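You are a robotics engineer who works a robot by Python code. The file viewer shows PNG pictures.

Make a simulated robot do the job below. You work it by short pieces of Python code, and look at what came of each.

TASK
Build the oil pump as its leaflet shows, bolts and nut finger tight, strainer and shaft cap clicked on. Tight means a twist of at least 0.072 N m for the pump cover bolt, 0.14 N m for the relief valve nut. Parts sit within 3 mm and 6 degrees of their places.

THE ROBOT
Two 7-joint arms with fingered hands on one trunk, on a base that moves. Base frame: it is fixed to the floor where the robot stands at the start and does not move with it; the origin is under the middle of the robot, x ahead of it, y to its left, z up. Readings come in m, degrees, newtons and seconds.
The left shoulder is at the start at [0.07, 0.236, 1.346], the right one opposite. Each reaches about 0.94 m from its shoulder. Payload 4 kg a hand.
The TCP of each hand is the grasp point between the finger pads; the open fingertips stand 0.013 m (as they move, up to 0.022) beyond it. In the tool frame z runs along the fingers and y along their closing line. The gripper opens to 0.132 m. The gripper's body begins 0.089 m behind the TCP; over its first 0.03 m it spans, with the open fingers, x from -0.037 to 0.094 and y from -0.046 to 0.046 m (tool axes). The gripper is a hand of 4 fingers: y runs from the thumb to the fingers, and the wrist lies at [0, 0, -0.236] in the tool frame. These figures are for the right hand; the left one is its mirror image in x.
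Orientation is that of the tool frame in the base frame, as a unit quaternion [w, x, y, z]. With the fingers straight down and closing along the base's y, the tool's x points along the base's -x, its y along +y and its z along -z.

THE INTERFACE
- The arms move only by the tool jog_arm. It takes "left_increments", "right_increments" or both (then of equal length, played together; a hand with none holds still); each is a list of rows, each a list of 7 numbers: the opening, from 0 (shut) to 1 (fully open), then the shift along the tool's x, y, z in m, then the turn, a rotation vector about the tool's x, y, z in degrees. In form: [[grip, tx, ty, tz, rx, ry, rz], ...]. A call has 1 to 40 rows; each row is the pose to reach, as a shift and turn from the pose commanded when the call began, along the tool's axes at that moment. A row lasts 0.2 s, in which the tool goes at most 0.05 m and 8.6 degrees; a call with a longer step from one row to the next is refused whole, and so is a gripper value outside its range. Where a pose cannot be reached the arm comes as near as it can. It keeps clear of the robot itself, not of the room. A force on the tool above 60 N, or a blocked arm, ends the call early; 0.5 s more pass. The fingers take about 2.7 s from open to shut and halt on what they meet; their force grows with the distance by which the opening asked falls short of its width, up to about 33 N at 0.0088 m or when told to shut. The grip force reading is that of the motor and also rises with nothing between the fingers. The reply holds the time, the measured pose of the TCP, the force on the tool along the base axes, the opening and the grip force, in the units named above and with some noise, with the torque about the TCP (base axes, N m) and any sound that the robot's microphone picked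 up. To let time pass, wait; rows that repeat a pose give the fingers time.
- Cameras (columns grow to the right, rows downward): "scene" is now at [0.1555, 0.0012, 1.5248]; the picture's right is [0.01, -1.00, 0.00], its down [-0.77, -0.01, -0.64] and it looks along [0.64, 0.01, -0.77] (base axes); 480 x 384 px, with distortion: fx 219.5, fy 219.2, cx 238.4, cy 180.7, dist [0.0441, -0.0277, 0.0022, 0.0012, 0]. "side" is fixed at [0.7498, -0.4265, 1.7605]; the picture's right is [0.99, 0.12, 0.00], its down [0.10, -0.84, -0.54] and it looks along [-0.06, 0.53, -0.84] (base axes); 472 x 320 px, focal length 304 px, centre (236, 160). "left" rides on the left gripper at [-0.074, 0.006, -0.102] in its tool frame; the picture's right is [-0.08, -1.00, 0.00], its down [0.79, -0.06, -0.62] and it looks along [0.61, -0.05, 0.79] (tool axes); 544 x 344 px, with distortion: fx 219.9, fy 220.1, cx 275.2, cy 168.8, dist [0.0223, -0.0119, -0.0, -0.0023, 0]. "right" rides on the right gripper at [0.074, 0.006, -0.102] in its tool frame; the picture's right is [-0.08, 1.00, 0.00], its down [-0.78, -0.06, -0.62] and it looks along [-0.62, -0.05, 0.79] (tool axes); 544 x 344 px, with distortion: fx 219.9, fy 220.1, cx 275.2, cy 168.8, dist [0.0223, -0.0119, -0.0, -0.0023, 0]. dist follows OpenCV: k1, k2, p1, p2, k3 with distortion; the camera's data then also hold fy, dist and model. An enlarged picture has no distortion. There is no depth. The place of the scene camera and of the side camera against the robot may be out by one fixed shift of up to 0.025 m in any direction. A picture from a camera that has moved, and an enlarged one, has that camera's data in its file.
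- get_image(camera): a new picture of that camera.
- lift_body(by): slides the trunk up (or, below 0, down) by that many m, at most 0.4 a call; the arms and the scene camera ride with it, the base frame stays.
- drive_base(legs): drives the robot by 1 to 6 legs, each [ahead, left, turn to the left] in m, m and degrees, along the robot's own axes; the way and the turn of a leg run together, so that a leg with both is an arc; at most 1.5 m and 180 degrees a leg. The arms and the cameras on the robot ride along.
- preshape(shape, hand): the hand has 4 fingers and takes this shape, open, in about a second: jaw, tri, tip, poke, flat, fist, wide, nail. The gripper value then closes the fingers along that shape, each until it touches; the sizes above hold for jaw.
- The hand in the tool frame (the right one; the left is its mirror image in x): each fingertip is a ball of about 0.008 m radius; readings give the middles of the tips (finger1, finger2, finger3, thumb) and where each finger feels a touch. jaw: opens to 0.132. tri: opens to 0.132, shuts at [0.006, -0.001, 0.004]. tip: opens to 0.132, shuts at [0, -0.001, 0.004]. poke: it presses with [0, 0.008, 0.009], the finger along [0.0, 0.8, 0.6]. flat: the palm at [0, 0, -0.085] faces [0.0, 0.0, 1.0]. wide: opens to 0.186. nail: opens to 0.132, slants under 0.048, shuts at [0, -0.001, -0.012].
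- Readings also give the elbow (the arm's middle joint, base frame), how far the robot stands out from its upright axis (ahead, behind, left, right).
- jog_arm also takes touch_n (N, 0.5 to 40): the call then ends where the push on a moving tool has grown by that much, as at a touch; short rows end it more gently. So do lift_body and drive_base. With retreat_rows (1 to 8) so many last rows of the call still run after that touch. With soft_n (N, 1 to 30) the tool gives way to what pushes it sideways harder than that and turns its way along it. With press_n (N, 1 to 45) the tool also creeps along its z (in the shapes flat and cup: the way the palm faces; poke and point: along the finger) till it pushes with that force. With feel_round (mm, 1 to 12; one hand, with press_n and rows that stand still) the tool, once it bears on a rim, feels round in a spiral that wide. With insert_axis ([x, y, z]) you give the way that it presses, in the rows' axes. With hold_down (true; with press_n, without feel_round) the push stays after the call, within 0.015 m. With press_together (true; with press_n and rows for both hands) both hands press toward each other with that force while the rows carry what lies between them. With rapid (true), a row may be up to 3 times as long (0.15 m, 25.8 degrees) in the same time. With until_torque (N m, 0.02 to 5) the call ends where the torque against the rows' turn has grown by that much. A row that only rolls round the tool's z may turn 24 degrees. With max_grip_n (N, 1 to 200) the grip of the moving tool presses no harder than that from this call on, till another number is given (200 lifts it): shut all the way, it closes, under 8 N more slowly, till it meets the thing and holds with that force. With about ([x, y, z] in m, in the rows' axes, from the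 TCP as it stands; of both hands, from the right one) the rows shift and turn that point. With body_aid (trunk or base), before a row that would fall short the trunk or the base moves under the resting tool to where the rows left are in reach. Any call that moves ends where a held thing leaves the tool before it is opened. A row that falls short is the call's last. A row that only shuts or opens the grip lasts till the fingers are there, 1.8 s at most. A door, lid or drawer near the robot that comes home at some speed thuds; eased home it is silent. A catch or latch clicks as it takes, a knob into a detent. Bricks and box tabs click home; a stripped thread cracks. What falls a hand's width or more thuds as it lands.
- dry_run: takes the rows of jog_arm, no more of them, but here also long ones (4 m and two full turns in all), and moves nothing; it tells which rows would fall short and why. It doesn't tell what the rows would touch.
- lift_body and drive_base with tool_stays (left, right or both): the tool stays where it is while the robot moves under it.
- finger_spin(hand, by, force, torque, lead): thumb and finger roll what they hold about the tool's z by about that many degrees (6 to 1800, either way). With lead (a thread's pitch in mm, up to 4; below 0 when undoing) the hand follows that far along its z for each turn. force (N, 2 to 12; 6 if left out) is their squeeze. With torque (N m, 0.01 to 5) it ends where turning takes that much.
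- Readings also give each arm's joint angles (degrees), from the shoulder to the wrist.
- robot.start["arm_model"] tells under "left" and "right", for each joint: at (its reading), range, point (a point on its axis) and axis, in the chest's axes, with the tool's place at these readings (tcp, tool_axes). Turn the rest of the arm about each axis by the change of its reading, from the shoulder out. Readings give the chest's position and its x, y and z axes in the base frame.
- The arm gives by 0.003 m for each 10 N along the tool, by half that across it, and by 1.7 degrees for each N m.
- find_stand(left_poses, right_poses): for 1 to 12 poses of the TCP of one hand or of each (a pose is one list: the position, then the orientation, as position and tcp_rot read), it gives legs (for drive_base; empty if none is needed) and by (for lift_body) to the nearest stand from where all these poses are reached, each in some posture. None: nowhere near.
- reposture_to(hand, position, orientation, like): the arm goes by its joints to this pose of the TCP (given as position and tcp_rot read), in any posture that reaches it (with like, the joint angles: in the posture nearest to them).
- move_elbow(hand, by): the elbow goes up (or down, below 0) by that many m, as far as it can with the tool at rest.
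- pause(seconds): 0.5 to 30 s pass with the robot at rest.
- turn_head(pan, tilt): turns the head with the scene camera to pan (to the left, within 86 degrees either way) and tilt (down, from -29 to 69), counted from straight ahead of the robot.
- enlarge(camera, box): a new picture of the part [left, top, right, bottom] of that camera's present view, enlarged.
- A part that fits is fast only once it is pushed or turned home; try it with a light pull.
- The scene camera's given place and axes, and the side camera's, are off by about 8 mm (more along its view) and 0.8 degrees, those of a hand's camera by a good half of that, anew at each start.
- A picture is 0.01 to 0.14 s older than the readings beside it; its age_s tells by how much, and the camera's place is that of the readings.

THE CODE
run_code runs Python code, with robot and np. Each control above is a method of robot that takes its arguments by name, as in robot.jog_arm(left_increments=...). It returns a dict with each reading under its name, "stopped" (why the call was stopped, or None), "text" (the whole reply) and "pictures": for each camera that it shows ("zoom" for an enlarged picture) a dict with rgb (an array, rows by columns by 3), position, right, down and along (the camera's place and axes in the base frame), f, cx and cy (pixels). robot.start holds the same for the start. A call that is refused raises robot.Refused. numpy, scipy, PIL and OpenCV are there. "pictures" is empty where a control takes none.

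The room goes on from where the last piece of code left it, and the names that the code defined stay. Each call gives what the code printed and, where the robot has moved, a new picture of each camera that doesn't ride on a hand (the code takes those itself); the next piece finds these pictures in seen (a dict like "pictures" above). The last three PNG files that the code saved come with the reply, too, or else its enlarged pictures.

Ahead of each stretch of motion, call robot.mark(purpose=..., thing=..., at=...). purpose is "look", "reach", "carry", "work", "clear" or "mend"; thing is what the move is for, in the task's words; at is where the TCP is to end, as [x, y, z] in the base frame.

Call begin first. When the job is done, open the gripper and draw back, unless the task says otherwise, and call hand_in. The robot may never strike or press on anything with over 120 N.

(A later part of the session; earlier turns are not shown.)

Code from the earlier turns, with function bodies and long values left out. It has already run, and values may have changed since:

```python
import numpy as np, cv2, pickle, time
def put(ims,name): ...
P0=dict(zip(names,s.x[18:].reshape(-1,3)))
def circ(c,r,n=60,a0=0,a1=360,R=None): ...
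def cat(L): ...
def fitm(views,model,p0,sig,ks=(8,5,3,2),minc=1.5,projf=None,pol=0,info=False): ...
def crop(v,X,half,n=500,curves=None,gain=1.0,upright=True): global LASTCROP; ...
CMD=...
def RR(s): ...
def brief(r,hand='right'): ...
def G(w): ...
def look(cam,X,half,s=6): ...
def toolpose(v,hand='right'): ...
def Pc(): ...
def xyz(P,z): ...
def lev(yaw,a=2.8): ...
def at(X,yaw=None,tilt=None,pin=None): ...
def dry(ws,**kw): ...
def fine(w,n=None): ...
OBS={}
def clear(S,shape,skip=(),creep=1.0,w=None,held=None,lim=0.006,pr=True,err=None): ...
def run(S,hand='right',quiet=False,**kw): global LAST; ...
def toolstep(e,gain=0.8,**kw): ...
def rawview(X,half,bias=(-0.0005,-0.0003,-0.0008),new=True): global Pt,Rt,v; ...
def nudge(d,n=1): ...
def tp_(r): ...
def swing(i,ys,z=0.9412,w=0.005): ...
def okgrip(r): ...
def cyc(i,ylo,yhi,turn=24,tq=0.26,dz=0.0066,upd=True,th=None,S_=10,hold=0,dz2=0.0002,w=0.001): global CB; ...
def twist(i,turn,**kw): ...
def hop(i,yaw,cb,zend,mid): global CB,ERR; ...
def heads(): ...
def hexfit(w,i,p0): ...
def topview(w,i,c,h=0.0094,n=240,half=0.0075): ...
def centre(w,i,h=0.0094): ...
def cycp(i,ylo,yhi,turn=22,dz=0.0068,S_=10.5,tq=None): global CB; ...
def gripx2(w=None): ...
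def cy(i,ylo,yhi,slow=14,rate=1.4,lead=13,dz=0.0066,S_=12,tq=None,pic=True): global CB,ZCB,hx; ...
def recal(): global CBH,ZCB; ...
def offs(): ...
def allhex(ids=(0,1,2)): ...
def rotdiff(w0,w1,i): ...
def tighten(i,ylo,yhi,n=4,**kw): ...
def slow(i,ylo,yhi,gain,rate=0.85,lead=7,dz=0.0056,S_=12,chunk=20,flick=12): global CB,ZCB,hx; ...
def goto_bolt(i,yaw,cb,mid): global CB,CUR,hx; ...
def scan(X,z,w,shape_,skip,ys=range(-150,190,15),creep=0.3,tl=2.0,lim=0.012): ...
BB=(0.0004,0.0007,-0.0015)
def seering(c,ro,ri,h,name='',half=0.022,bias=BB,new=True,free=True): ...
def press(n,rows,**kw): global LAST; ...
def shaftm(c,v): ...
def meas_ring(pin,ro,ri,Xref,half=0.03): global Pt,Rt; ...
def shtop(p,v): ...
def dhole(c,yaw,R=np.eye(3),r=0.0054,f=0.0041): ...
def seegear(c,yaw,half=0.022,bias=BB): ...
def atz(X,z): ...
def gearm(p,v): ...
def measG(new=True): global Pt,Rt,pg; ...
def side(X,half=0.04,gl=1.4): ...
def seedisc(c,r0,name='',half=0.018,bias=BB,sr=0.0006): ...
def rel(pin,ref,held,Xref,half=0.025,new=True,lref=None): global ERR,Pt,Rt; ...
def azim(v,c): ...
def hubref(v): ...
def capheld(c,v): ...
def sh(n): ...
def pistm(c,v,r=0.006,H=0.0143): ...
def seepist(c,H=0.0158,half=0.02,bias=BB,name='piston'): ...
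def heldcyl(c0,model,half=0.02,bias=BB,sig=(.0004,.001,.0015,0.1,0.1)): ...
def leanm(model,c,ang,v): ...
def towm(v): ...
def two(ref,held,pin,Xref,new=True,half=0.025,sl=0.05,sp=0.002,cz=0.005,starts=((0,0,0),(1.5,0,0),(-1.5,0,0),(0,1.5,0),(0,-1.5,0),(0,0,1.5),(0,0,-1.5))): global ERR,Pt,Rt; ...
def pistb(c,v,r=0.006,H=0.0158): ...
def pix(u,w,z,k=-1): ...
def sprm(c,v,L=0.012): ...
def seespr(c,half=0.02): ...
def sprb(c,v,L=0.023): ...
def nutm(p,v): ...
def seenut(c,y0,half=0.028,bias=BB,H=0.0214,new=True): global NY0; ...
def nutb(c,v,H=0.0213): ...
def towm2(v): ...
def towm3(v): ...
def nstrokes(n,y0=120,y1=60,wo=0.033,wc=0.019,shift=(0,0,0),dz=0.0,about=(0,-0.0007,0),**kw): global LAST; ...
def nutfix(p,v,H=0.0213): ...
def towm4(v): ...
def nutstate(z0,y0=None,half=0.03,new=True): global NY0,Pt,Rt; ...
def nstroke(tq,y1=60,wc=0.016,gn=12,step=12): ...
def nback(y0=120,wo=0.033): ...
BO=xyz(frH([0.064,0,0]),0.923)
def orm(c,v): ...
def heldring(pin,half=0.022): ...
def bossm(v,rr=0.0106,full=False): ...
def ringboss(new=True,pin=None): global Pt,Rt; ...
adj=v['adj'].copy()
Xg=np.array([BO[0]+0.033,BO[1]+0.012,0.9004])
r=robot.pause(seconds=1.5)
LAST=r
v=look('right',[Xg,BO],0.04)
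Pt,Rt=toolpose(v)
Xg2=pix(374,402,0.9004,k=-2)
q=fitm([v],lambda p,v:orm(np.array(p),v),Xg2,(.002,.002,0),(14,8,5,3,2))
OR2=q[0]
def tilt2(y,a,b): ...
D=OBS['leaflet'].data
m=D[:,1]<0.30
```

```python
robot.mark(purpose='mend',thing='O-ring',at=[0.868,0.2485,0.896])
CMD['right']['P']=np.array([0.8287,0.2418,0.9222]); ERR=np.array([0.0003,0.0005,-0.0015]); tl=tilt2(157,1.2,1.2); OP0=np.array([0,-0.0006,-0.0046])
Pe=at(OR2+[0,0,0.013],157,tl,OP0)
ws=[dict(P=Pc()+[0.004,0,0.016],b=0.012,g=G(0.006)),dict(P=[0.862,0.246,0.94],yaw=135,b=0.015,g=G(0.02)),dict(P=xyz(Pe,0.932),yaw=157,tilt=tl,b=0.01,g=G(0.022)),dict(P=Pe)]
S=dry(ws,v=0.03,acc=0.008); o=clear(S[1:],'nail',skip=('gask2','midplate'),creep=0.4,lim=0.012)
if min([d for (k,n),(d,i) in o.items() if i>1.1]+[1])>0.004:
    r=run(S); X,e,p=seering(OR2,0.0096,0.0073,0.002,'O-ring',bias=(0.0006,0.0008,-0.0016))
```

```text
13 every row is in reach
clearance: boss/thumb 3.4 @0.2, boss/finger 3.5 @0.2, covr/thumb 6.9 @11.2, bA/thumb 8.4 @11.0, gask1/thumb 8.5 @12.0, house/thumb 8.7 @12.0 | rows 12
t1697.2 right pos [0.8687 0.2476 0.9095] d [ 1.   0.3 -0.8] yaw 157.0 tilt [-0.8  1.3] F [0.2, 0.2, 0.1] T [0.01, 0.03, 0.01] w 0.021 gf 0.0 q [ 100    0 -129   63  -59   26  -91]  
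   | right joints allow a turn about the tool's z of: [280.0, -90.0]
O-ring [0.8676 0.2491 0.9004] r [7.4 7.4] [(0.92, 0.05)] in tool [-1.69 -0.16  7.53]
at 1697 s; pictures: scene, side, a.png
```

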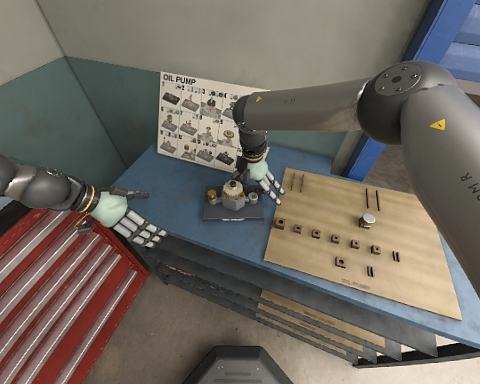

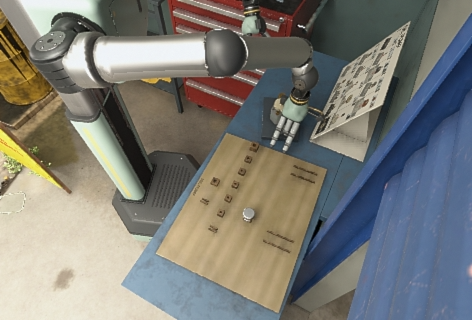

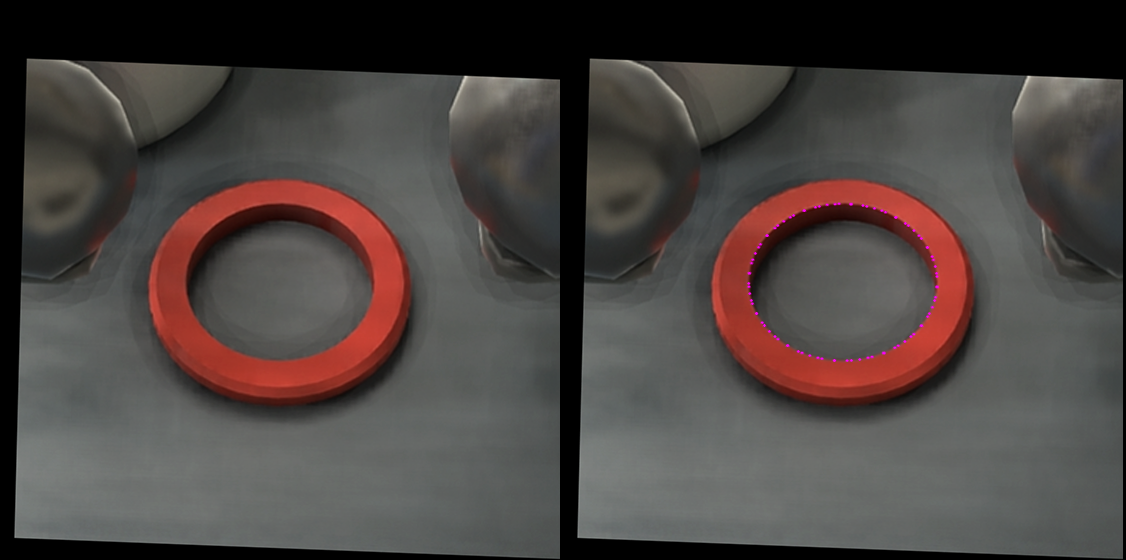

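```python
r=toolstep(np.array([-0.0010,0.0003,0.008]),gain=1.0)
r=press(3,[0.022]*5)
X,e,p=seering(X,0.0096,0.0073,0.002,'O-ring',bias=(0.0006,0.0008,-0.0016)); print('at -4.6:',(atz(X,X[2]+(e[2]+0.0046))-Pt)@Rt*1000)
```

```text
t1699.5 right pos [0.8664 0.2484 0.8978] d [-0.   1.  -0.3] yaw 157.0 tilt [-0.8  1.3] F [1.0, 0.3, 1.6] T [0.01, -0.01, 0.03] w 0.0212 gf 0.1 q [  96    0 -126   61  -61   24  -93]  
   | left_mean force: [0.09, 0.02, 0.06]
   | right_mean force: [0.27, 0.04, 0.14]
   | right_touch: [-, [0.003, 0.0152, -0.0022], -, [0.0023, -0.0178, -0.0033]]
   | right joints allow a turn about the tool's z of: [280.0, -90.0]
O-ring [0.8668 0.2488 0.9004] r [9.83 7.48] [(0.93, 0.08)] in tool [-0.08  0.5  -4.19]
at -4.6: [ 0.2077  0.5175 -4.6047]
at 1700 s; pictures: scene, side, a.png
```

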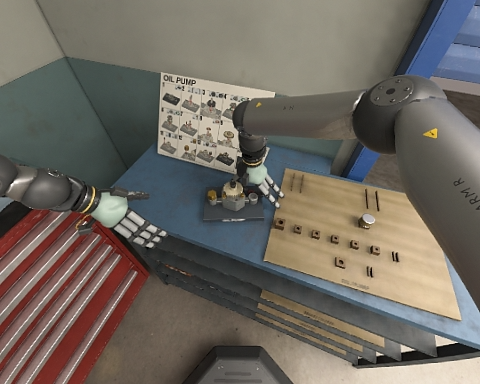

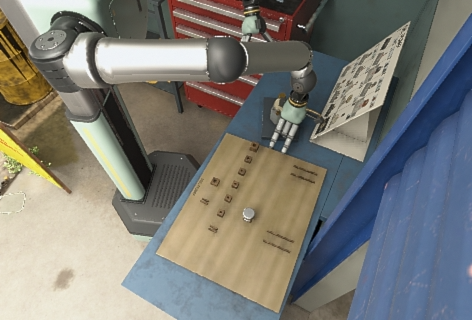

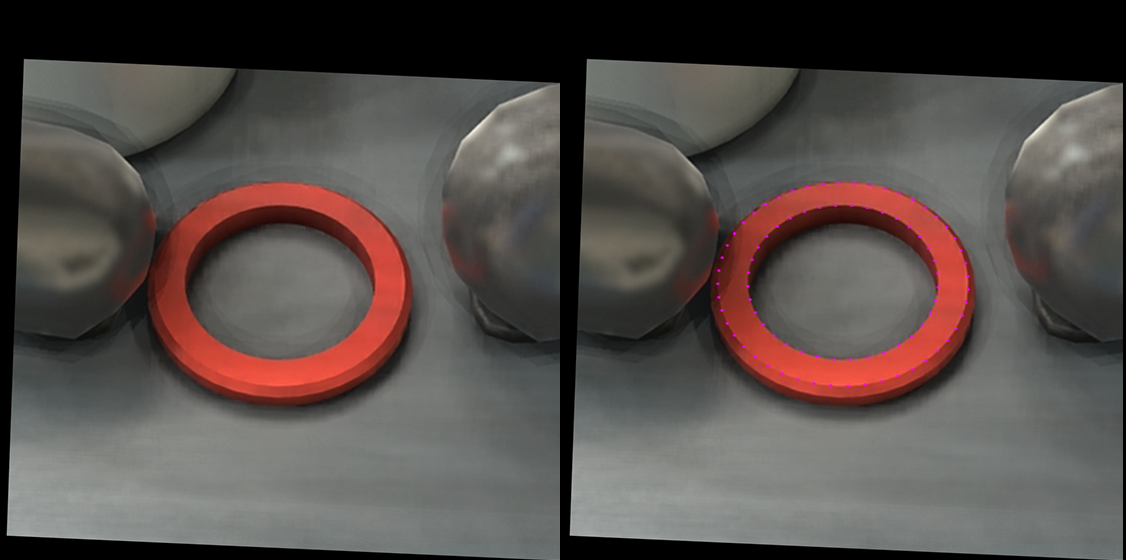

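```python
r=press(2.5,[0.0122,0.0122],max_grip_n=4)
e,p=heldring(np.array([0,-0.0012,-0.0048])); print(np.array(LAST['right_fingertips'])*1000)
```

```text
t1701.0 right pos [0.8666 0.247  0.8969] d [ 0.2 -0.4 -0.3] yaw 157.0 tilt [-0.8  1.3] F [0.0, 2.0, 1.7] T [0.02, -0.01, 0.03] w 0.016 gf 4.0 q [  96    0 -126   61  -61   24  -93]  
   | left_mean force: [0.19, -0.15, -0.13]
   | right_mean force: [-0.35, 0.72, 1.83]
   | right_touch: [-, -, -, [0.0, -0.0173, -0.0037]]
   | right joints allow a turn about the tool's z of: [280.0, -90.0]
[(0.54, 0.21)] lean [1.  1.1] in tool [ 0.08 -1.19 -5.07]
[[ 22.6  92.   -4.5]
 [  0.2  15.7 -11.5]
 [-23.9  94.1  -4.5]
 [ -0.4 -17.1 -12.2]]
at 1701 s; pictures: scene, side, a.png
```

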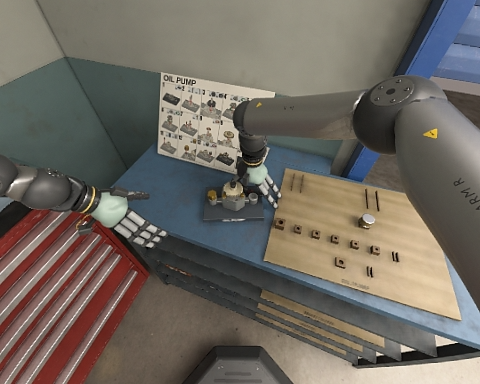

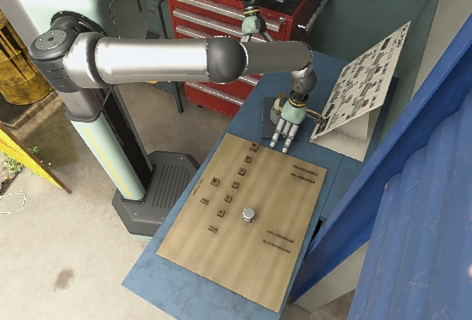

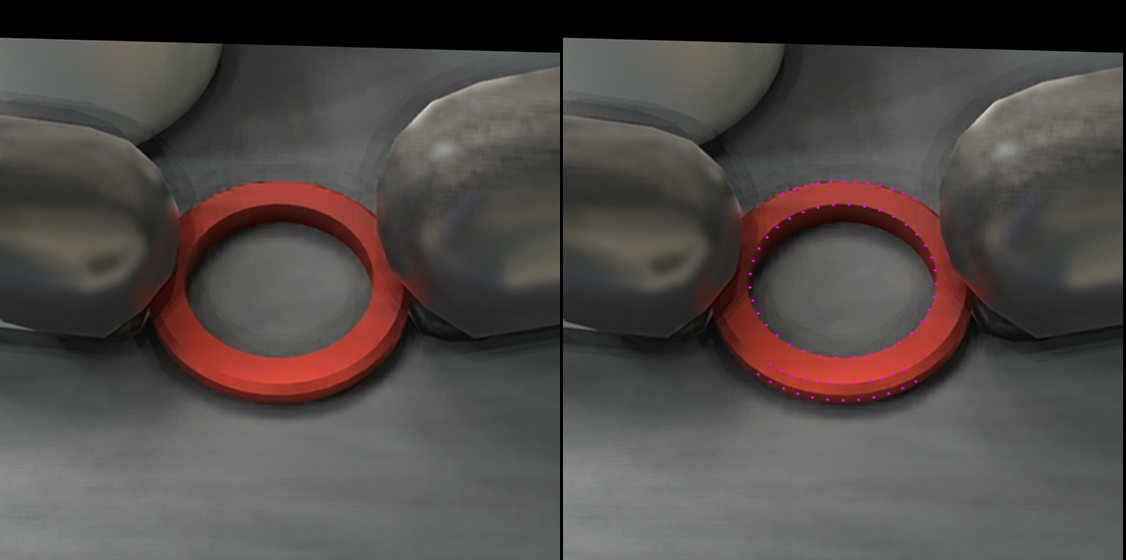

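```python
r=press(2,[0.0122,0.0122],max_grip_n=6)
e,p=heldring(np.array([0,-0.0015,-0.005])); print(np.array(LAST['right_fingertips'])*1000)
```

```text
t1701.8 right pos [0.8668 0.247  0.8973] d [ 0.4 -0.4 -0.3] yaw 156.9 tilt [-0.8  1.3] F [0.4, 0.1, 2.7] T [0.02, -0.02, -0.04] w 0.014 gf 6.4 q [  96    0 -126   61  -61   24  -93]  
   | left_mean force: [0.26, -0.03, -0.08]
   | right_mean force: [-0.04, 0.28, 2.57]
   | right_touch: [-, -, -, [0.0001, -0.0168, -0.0036]]
   | right joints allow a turn about the tool's z of: [280.0, -90.0]
[(0.71, 0.17)] lean [0.4 0.9] in tool [-0.04 -1.06 -5.41]
[[ 22.4  85.8   0.3]
 [  0.5  13.9 -12. ]
 [-23.4  85.9  -0.2]
 [ -0.4 -17.1 -12.2]]
at 1702 s; pictures: scene, side, a.png
```

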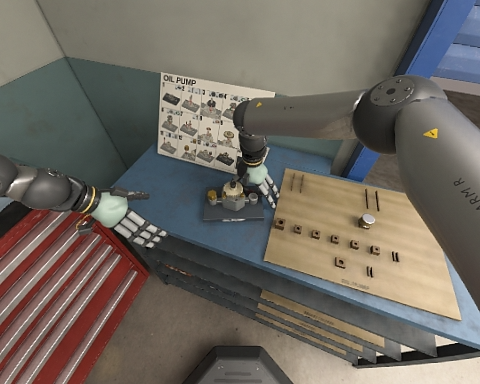

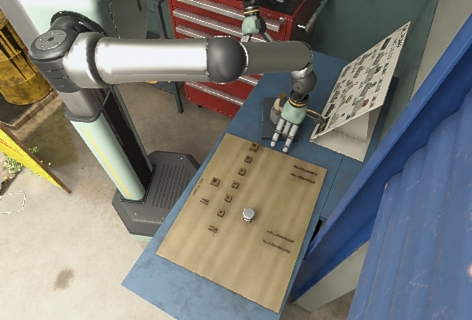

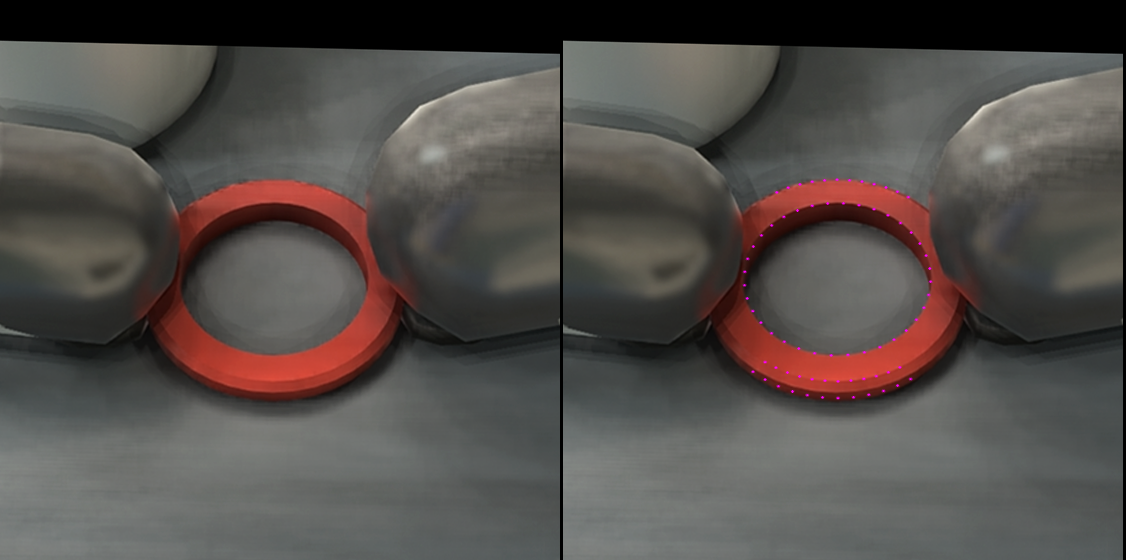

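```python
s=CMD['right']; r=run([dict(s,P=s['P']+[0,0,d]) for d in (0.0004,0.0007,0.0007)],max_grip_n=5)
e,p=heldring(np.array([0,-0.0012,-0.005])); print(np.array(LAST['right_fingertips'])*1000)
```

```text
t1702.8 right pos [0.8665 0.247  0.8973] d [ 0.1 -0.4 -1. ] yaw 156.9 tilt [-0.7  1.3] F [0.7, 0.0, 2.1] T [0.06, -0.01, 0.03] w 0.0137 gf 5.1 q [  96    0 -126   61  -61   23  -93]  
   | right_touch: [-, -, -, [0.0003, -0.0171, -0.0033]]
   | right joints allow a turn about the tool's z of: [280.0, -90.0]
[(0.68, 0.2)] lean [0.7 0.8] in tool [-0.05 -0.97 -5.42]
[[ 22.9  81.1   2.8]
 [  0.5  13.9 -12. ]
 [-22.6  81.1   1.6]
 [ -0.4 -17.1 -12.2]]
at 1703 s; pictures: scene, side, a.png
```

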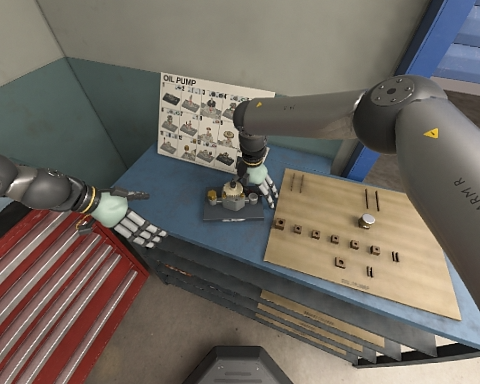

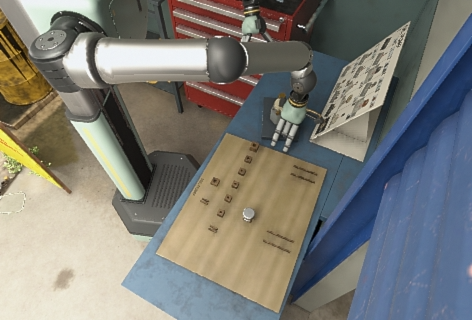

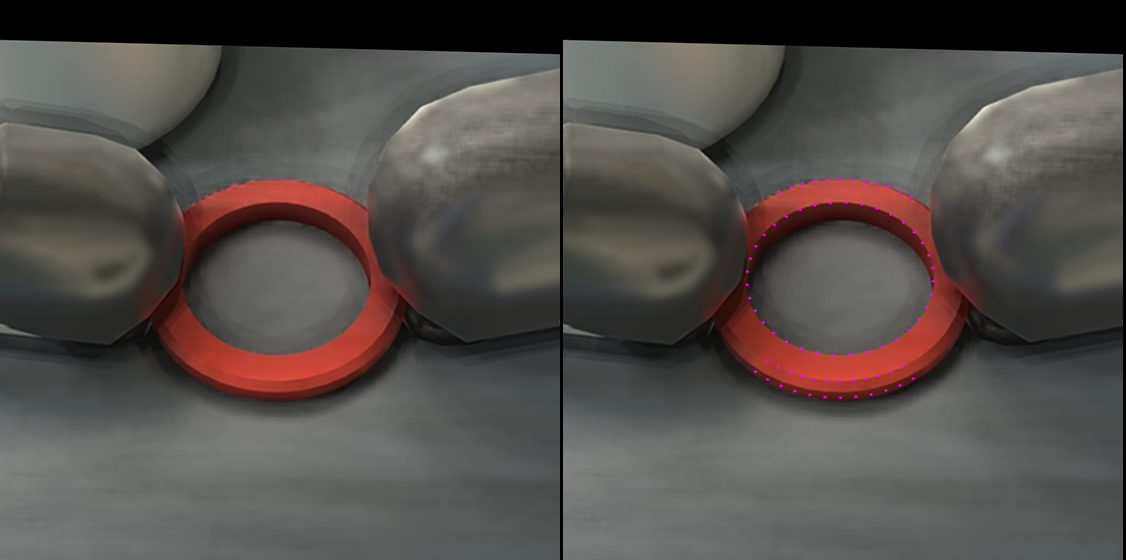

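```python
s=CMD['right']; r=run([dict(s,P=s['P']+[0,0,d]) for d in (0.0003,0.0006,0.0009,0.0012,0.0016,0.0022,0.003,0.004)])
e,p=heldring(np.array([0,-0.0012,-0.005])); print(np.array(LAST['right_fingertips'])*1000)
```

```text
t1704.9 right pos [0.8667 0.247  0.8981] d [ 0.3 -0.4 -4.2] yaw 157.0 tilt [-0.8  1.3] F [-0.6, -0.2, 0.5] T [-0.01, 0.0, 0.02] w 0.0126 gf 2.2 q [  97    0 -126   61  -61   24  -93]  
   | right_touch: [-, [0.0009, 0.0091, -0.004], -, [0.0, -0.0102, -0.0035]]
   | right joints allow a turn about the tool's z of: [280.0, -90.0]
[(0.65, 0.19)] lean [-1.3  1. ] in tool [ 0.35 -1.01 -5.53]
[[ 23.1  88.9  -1.3]
 [  0.5  13.9 -12. ]
 [-22.9  90.9  -3.2]
 [ -0.1 -17.3 -12.3]]
at 1705 s; pictures: scene, side, a.png
```

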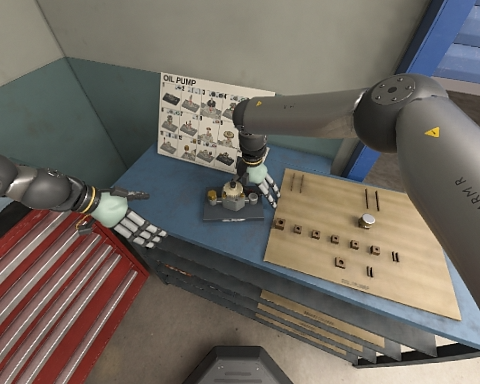

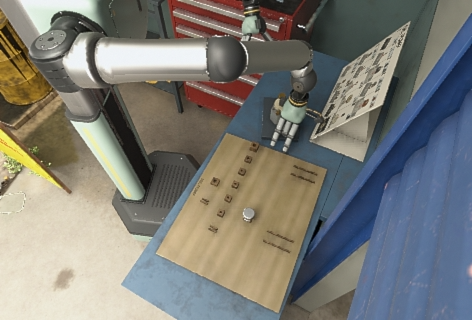

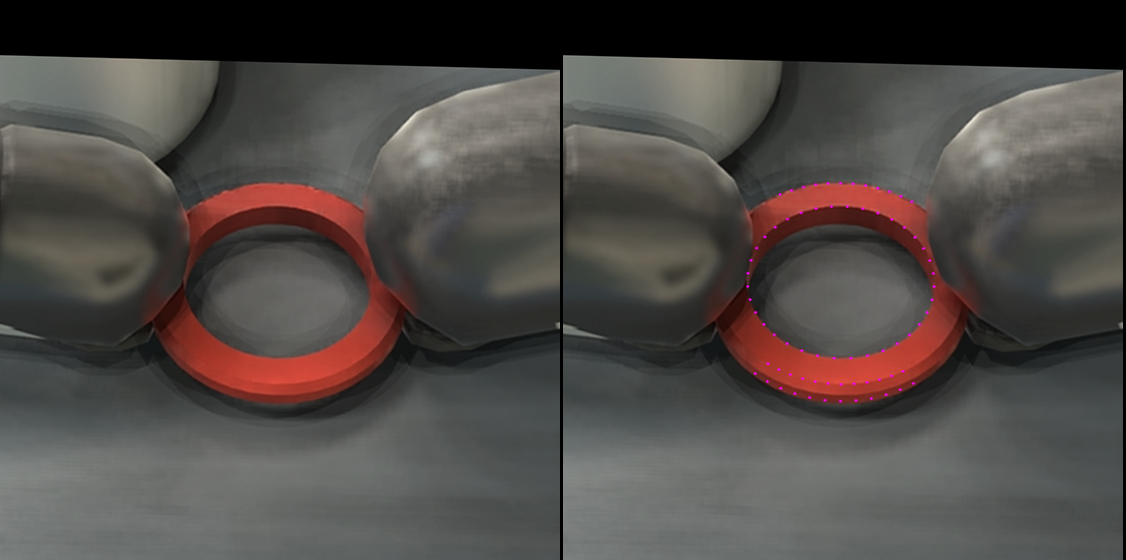

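```python
robot.mark(purpose='mend',thing='O-ring',at=[0.835,0.243,0.921])
OPIN=np.array([0.0002,-0.001,-0.0053]); ERR=np.array([0.0008,0.0005,-0.003]); tl=lev(105,0.6)
Pe=at(BO+[0,0,0.007],105,tl,OPIN)
ws=[dict(P=xyz(Pc(),0.937),b=0.008),dict(P=[0.852,0.245,0.939],yaw=130,b=0.012),dict(P=xyz(Pe,0.937),yaw=105,tilt=tl,b=0.005),dict(P=Pe)]
heldO=np.array([[0.0102*np.cos(a),0.0102*np.sin(a)-0.001,-0.003] for a in np.linspace(0,6.28,13)])
S=dry(ws,v=0.025,acc=0.005); o=clear(S,'nail',skip=('gask2','midplate','fixture'),creep=0.8,lim=0.012,w=0.0126,held=heldO)
if min([d for (k,n),(d,i) in o.items()]+[1])>0.003:
    r=run(S); p=ringboss()
```

```text
14 every row is in reach
clearance: boss/finger 3.8 @1.8, boss/thumb 3.8 @14.0, boss/held 4.6 @14.0, covr/thumb 6.4 @0.5, bA/thumb 7.7 @0.5, gask1/thumb 8.1 @0.2, house/thumb 8.3 @0.2 | rows 14
t1708.0 right pos [0.8327 0.243  0.9257] d [-0.4  0.2 -2. ] yaw 105.0 tilt [-0.2  0.6] F [-0.4, 0.3, -0.4] T [0.01, -0.02, 0.01] w 0.0129 gf 2.0 q [  95    9 -112   73  -72   11  -40]  
   | right_touch: [-, [-0.0001, 0.0091, -0.0041], -, [0.0003, -0.0096, -0.0029]]
   | right joints allow a turn about the tool's z of: [220.0, -150.0]
boss [-0.58 -0.08  0.08 10.82] [(0.64, 0.39)] ring [(0.71, 0.25)] ring-boss [-0.08  0.5   6.41] lean [-1.2  1.7] in tool [ 0.32 -0.91 -5.4 ] at 2.6: [-0.61  3.1   2.6 ]
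at 1708 s; pictures: scene, side, a.png
```

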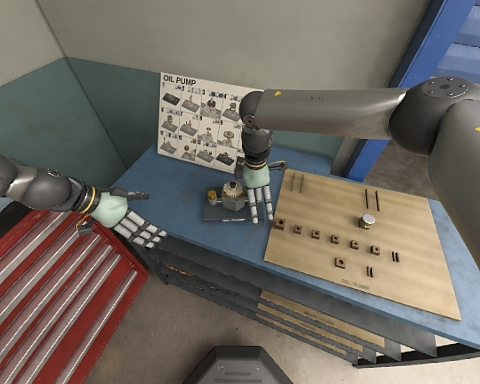

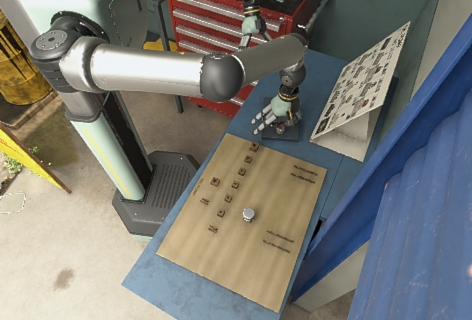

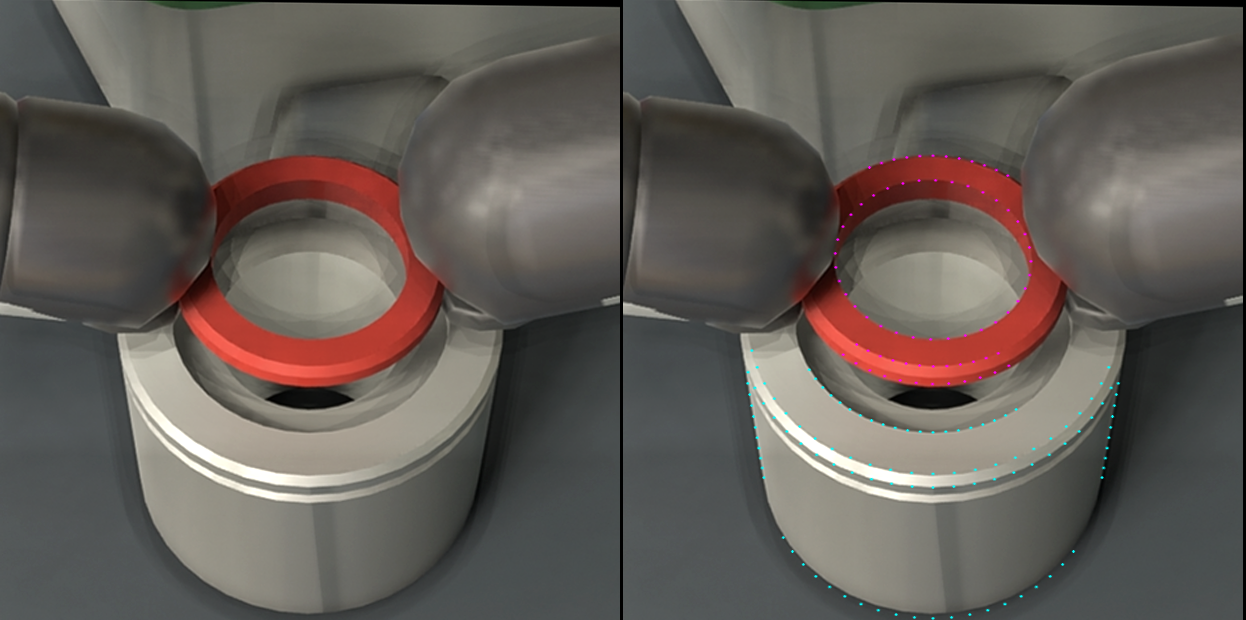

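```python
r=fine(dict(P=Pc()+[0,-0.0003,-0.0034])); brief(r); p=ringboss()
```

```text
t1709.1 right pos [0.8333 0.2417 0.9212] d [ 0.2 -0.8 -3.1] yaw 105.0 tilt [-0.2  0.6] F [0.1, 0.0, -0.1] T [-0.02, -0.04, 0.01] w 0.0129 gf 2.1 q [  95    9 -112   73  -72   11  -40]  
   | right_touch: [-, [0.0003, 0.0083, -0.0043], -, [-0.0002, -0.0102, -0.0024]]
   | right joints allow a turn about the tool's z of: [220.0, -150.0]
boss [-0.47 -1.35 -0.66 10.88] [(0.57, 0.23)] ring [(0.68, 0.24)] ring-boss [0.44 0.39 2.8 ] lean [-0.9  1.2] in tool [ 0.4  -0.93 -5.55] at 2.6: [0.41 0.52 2.6 ]
at 1709 s; pictures: scene, side, a.png
```

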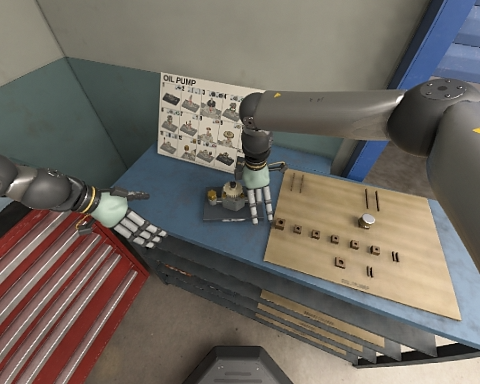

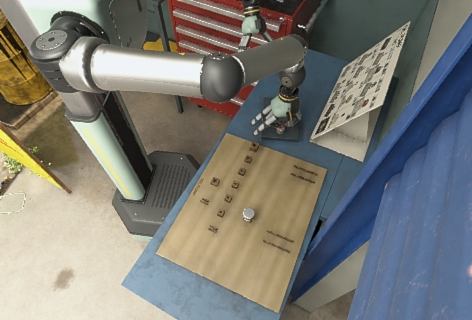

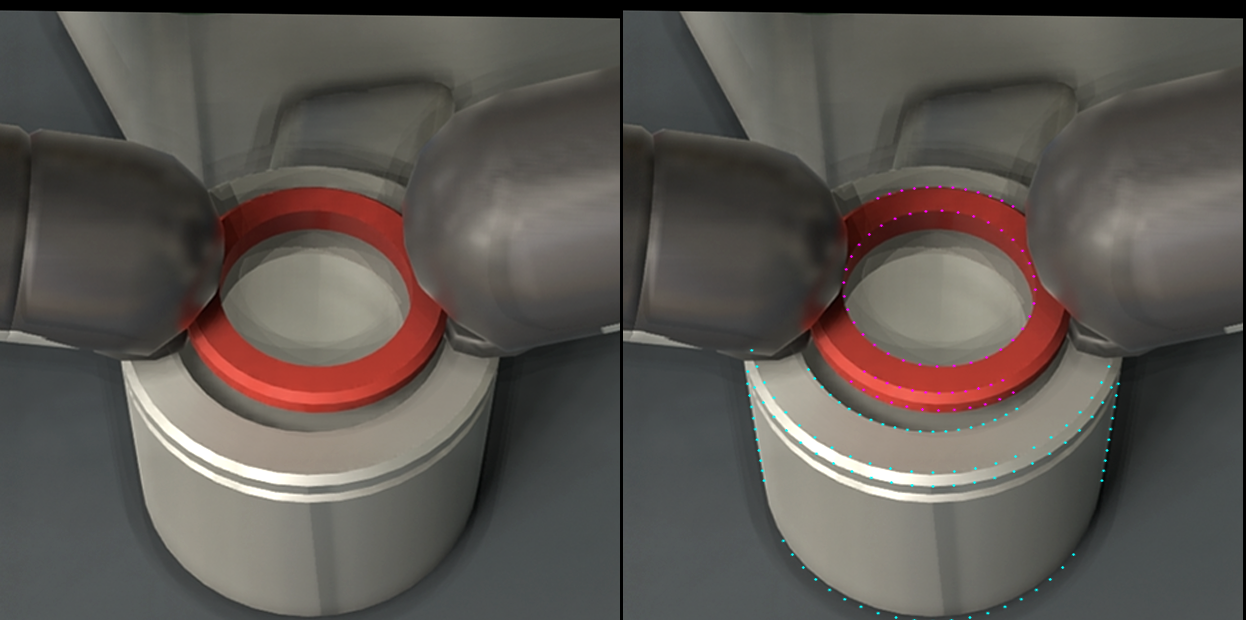

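```python
r=nudge((-0.0003,-0.0004,-0.0007),2); brief(r); p=ringboss()
```

```text
t1709.6 right pos [0.8334 0.2429 0.9209] d [ 0.6  0.8 -2.7] yaw 105.1 tilt [-0.2  0.6] F [0.1, -0.7, 0.5] T [-0.02, -0.01, 0.03] w 0.0129 gf 2.0 q [  95    9 -112   73  -72   11  -40]  
   | right_touch: [-, [0.0008, 0.0088, -0.0048], -, [-0.0005, -0.0106, -0.0033]]
   | right joints allow a turn about the tool's z of: [220.0, -150.0]
boss [ 0.54 -0.29 -0.88 10.88] [(0.56, 0.16)] ring [(0.68, 0.23)] ring-boss [-0.51  0.64  2.55] lean [-0.8  1.2] in tool [ 0.29 -0.93 -5.38] at 2.6: [-0.51  0.61  2.6 ]
at 1710 s; pictures: scene, side, a.png
```

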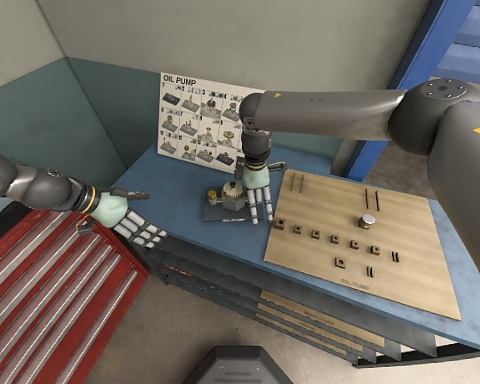

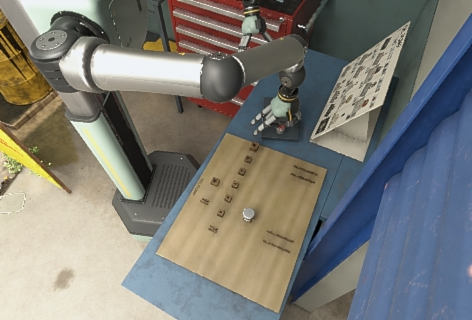

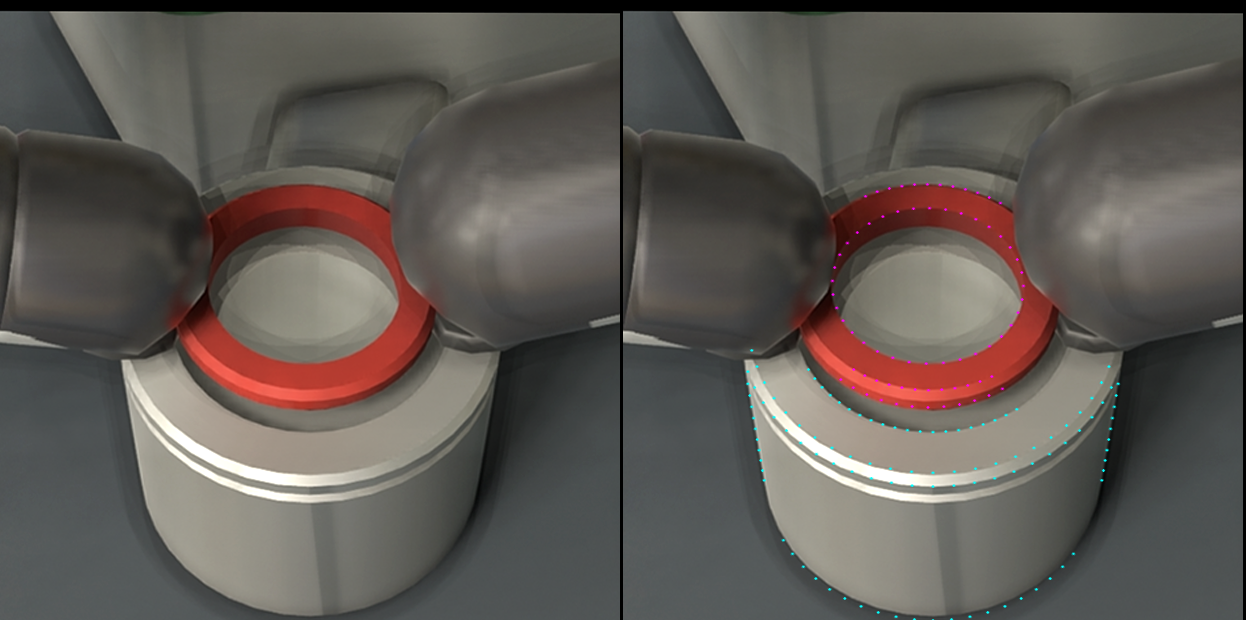

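```python
s=CMD['right']; S=[dict(s,P=s['P']+np.array([0.0002,-0.0003,-d])) for d in np.arange(1,6)*0.0005]
r=run(S,touch_n=1.5); p=ringboss()
```

```text
t1710.9 right pos [0.8336 0.2424 0.9205] d [ 0.6  0.6 -0.6] yaw 105.1 tilt [-0.2  0.6] F [0.3, 0.0, 0.5] T [0.02, 0.02, -0.04] w 0.0133 gf 2.9 q [  95    9 -112   73  -72   11  -40] STOP: stopped in row 4 (right hand): the force on the tool changed by as much as was asked; the commanded pose now lies on the row's line, as far along as the tool got
   | right joints allow a turn about the tool's z of: [220.0, -150.0]
   | stopped in row 4 (right hand): the force on the tool changed by as much as was asked; the commanded pose now lies on the row's line, as far along as the tool got
boss [ 0.61 -0.29 -0.82 10.89] [(0.59, 0.16)] ring [(0.6, 0.29)] ring-boss [-0.5   0.36  2.  ] lean [-6.6 -0.4] in tool [ 0.04 -0.87 -5.29] at 2.6: [-0.41 -0.06  2.6 ]
at 1711 s; pictures: scene, side, a.png
```

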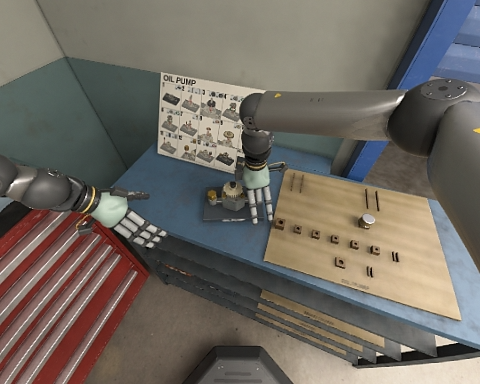

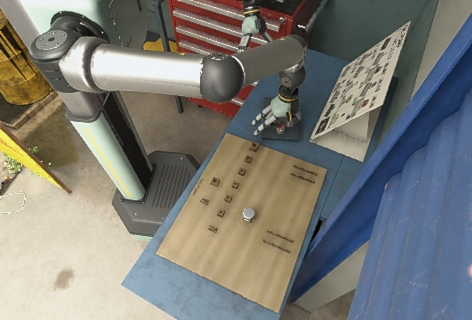

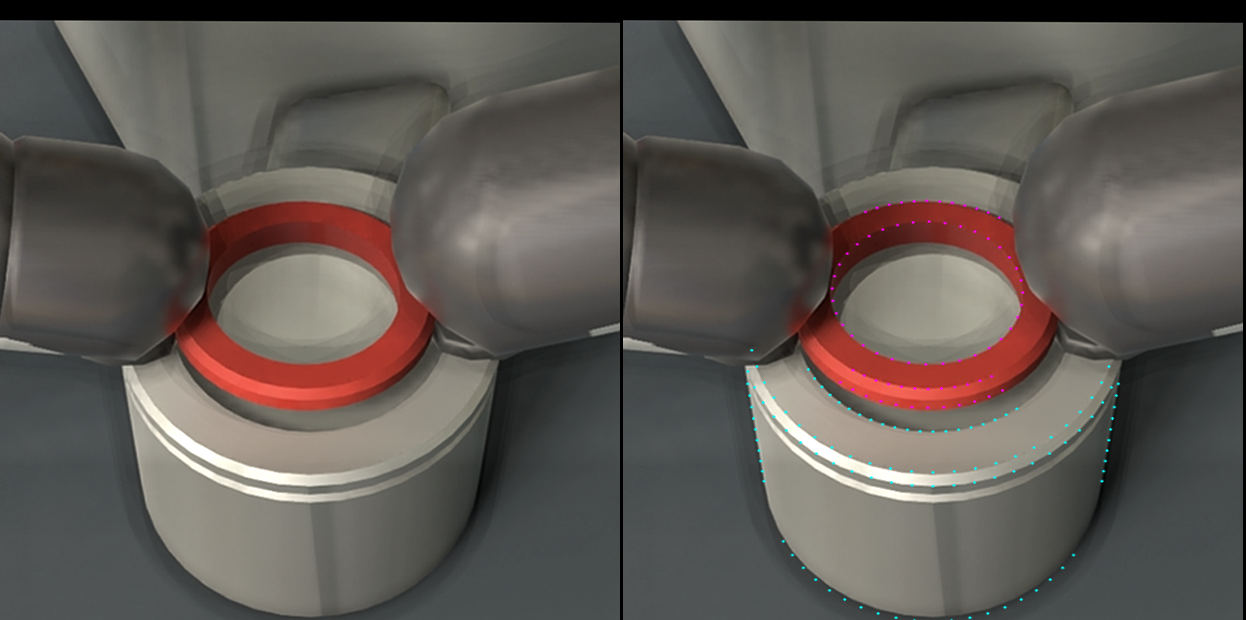

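```python
s=CMD['right']; r=run([dict(s,g=G(0.019)),dict(s,g=G(0.021),P=s['P']+[0,0,0.002])])
p=ringboss(pin=np.array([0,-0.0005,-0.001]))
```

```text
t1712.2 right pos [0.8328 0.243  0.9241] d [-0.2  1.2  1. ] yaw 105.1 tilt [-0.2  0.6] F [0.7, 0.3, 0.3] T [0.01, 0.0, 0.03] w 0.0204 gf 0.1 q [  95    9 -112   73  -72   11  -40]  
   | right joints allow a turn about the tool's z of: [220.0, -150.0]
boss [-0.45  0.23  0.15 10.83] [(0.6, 0.43)] ring [(0.57, 0.19)] ring-boss [-0.42 -0.58  0.26] lean [-0.1  0.9] in tool [ 0.97 -0.47 -0.91] at 2.6: [-0.1  -2.12  2.6 ]
at 1712 s; pictures: scene, side, a.png
```

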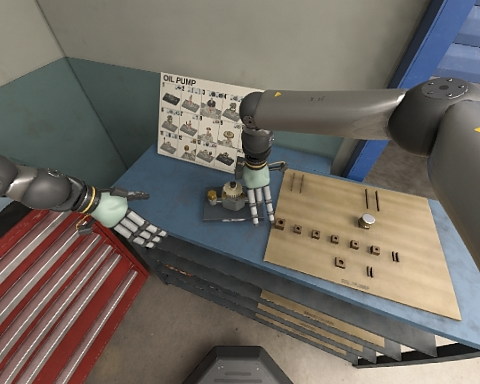

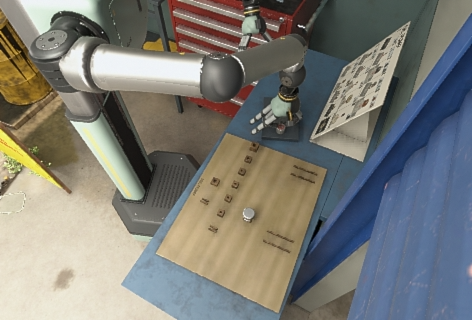

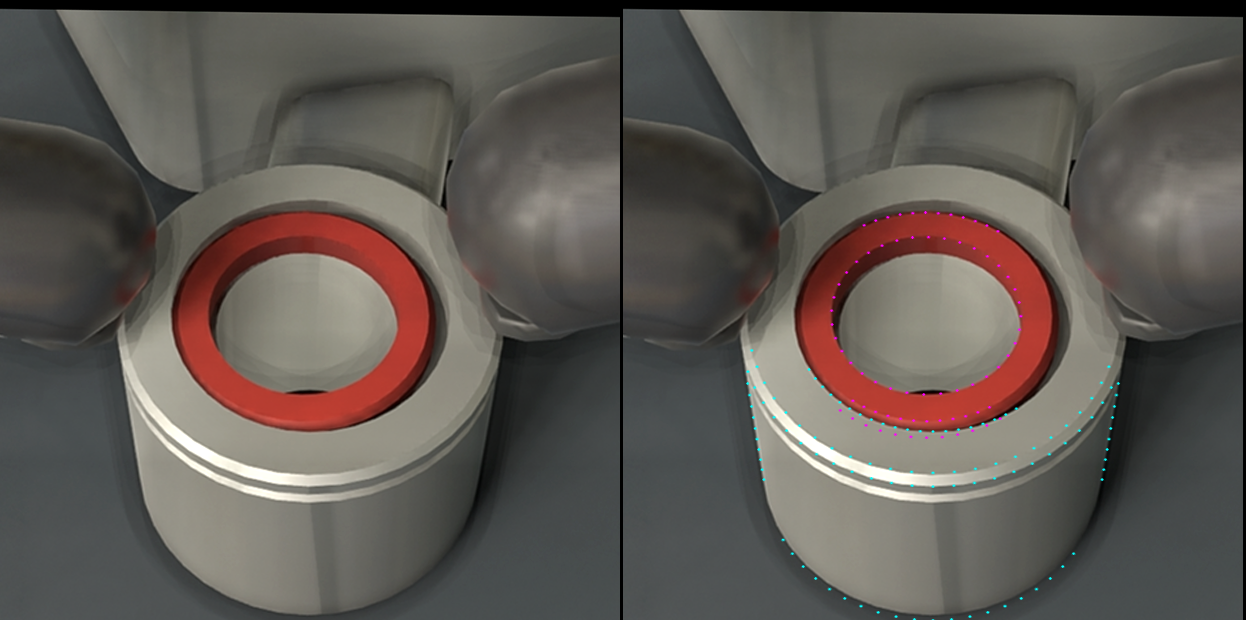

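```python
print(CMD['right'], LAST['time_s'])
ST=xyz(P0['str'],0.9245)
v1=look('side',[ST-[0,0,0.015]],0.045); v2=look('scene',[ST-[0,0,0.015]],0.045)
put([crop(v1,ST-[0,0,.018],0.04,600,[circ(ST,0.017)],gain=1.2),crop(v2,ST-[0,0,.018],0.04,600,[circ(ST,0.017)],gain=1.1)],'a.png')
for shp,z in (('nail',0.9105),('tip',0.9255)):
    print(shp); scan(ST,z,0.044,shp,('str','gask2','midplate'),creep=1.0,tl=2.5,ys=range(60,190,15))
for shp,z in (('nail',0.934),('tip',0.949)):
    print(shp); scan(BO,z,0.042,shp,('boss','gask2','midplate'),creep=1.0,tl=2.5,ys=range(60,150,10),lim=0.02)
```

```text
{'P': array([0.833 , 0.2418, 0.9231]), 'yaw': 105.0, 'tilt': array([-0.1553,  0.5796,  0.    ]), 'g': 0.1590909090909091} 1712.2
nail
60:blk_b2/idle -2 | 75:blk_b3/idle -2 | 90:blk_b3/idle 5 | 105:blk_b3/idle -2 | 120:blk_b3/idle 2 | 135:srail0/idle 11 | 150:ok | 165:ok | 180:ok
tip
60:ok | 75:ok | 90:ok | 105:ok | 120:ok | 135:ok | 150:ok | 165:ok | 180:ok
nail
60:covr/idle 1 | 70:covr/idle 10 | 80:covr/finger 16 | 90:ok | 100:ok | 110:ok | 120:covr/thumb 18 | 130:covr/thumb 11 | 140:covr/thumb 2
tip
60:covr/finger 5 | 70:covr/finger 11 | 80:covr/finger 16 | 90:ok | 100:ok | 110:ok | 120:gearP/thumb 16 | 130:gearP/thumb 9 | 140:gearP/thumb 3
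at 1712 s; pictures: a.png
```

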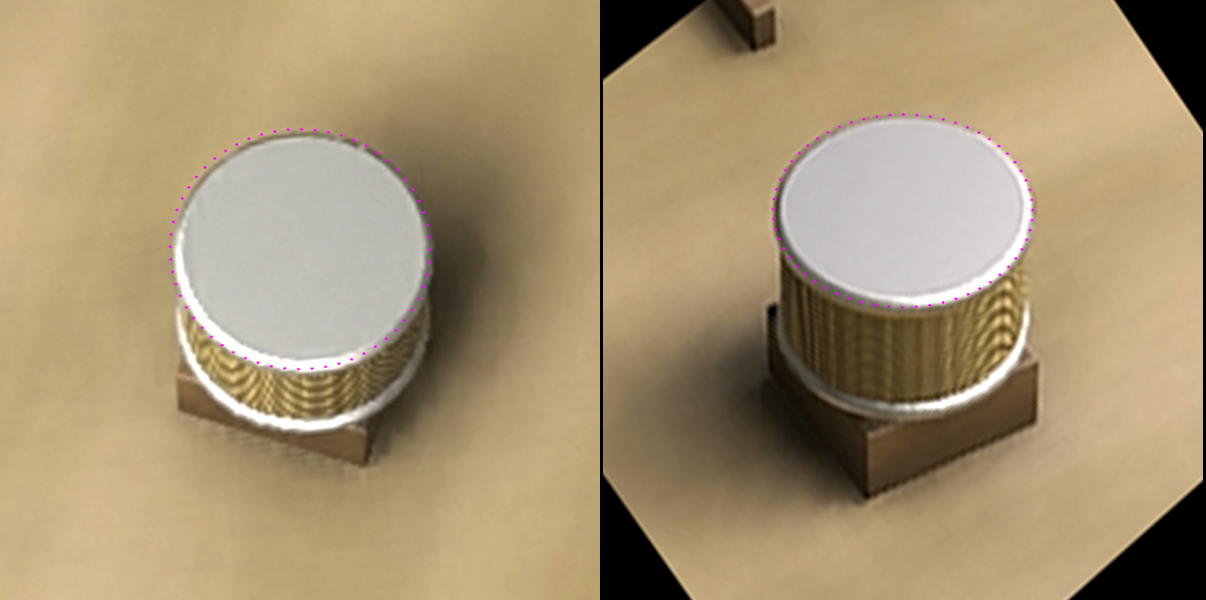

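```python
robot.mark(purpose='reach',thing='strainer',at=[0.7557,-0.091,0.9055])
ERR=np.array([-0.001,0.001,-0.002]); TPIN=np.array([0,-0.0008,-0.019]); tl=lev(152,3)
Pe=at(ST+[0,0,0.026],152,tl,TPIN)
ws=[dict(P=Pc()+[0,-0.004,0.035],b=0.02,g=G(0.026)),dict(P=[0.80,0.08,0.975],yaw=125,b=0.08,g=G(0.044)),dict(P=xyz(Pe,0.955)+[0,0.004,0],yaw=151,tilt=tl,b=0.02),dict(P=Pe,yaw=152)]
S=dry(ws); o=clear(S,'nail',skip=('gask2','midplate'),creep=0.4,lim=0.012)
def strm(c,v,H=0.023,r=0.017):
    a=azim(v,c); return cat([circ(c-[0,0,0.0008],r,40,a+100,a+260),circ(c,r-0.0009,30,a-90,a+90),circ(c-[0,0,H-0.0008],r,24,a-60,a+60)])
def seestr(c,bias=BB,half=0.03):
    rawview([c,c-[0,0,0.02]],0.03,bias=bias)
    q=max((fitm([v],lambda p,v:strm(np.array(p[:3]),v,p[3],p[4]),[c[0]+dx,c[1]+dy,c[2],SH,0.017],(.002,.002,0,.002,.0004),(24,14,8,5,3,2)) for dx,dy in ((0,0),(.002,0),(-.002,0),(0,.002),(0,-.002))),key=lambda x:x[1][0][0]); p=q[0]; e=(p[:3]-Pt)@Rt; print(q,'in tool',np.round(e*1000,2))
    put([crop(v,c-[0,0,0.01],half,600,gain=1.0),crop(v,c-[0,0,0.01],half,600,[strm(p[:3],v,p[3],p[4])],gain=1.0)],'a.png'); return p,e
SH=0.023
if min([d for (k,n),(d,i) in o.items() if k not in('boss','str')]+[1])>0.005:
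    r=run(S); p,e=seestr(ST)
```

```text
13 every row is in reach
clearance: boss/thumb 1.8 @0.2, boss/finger 3.7 @0.2, str/thumb 12.0 @13.0 | rows 13
t1716.1 right pos [ 0.7542 -0.0917  0.9301] d [-1.5  1.7 -3.5] yaw 152.1 tilt [-2.7  1.4] F [0.0, 0.0, 0.3] T [-0.01, -0.01, 0.01] w 0.0419 gf 0.2 q [ 110   54 -130   99  -68    7 -109]  
   | right joints allow a turn about the tool's z of: [280.0, -60.0]
(array([ 0.7568, -0.0907,  0.9245,  0.0237,  0.0166]), [(0.54, 0.38)]) in tool [ 1.76 -1.52  4.02]
at 1716 s; pictures: scene, side, a.png
```

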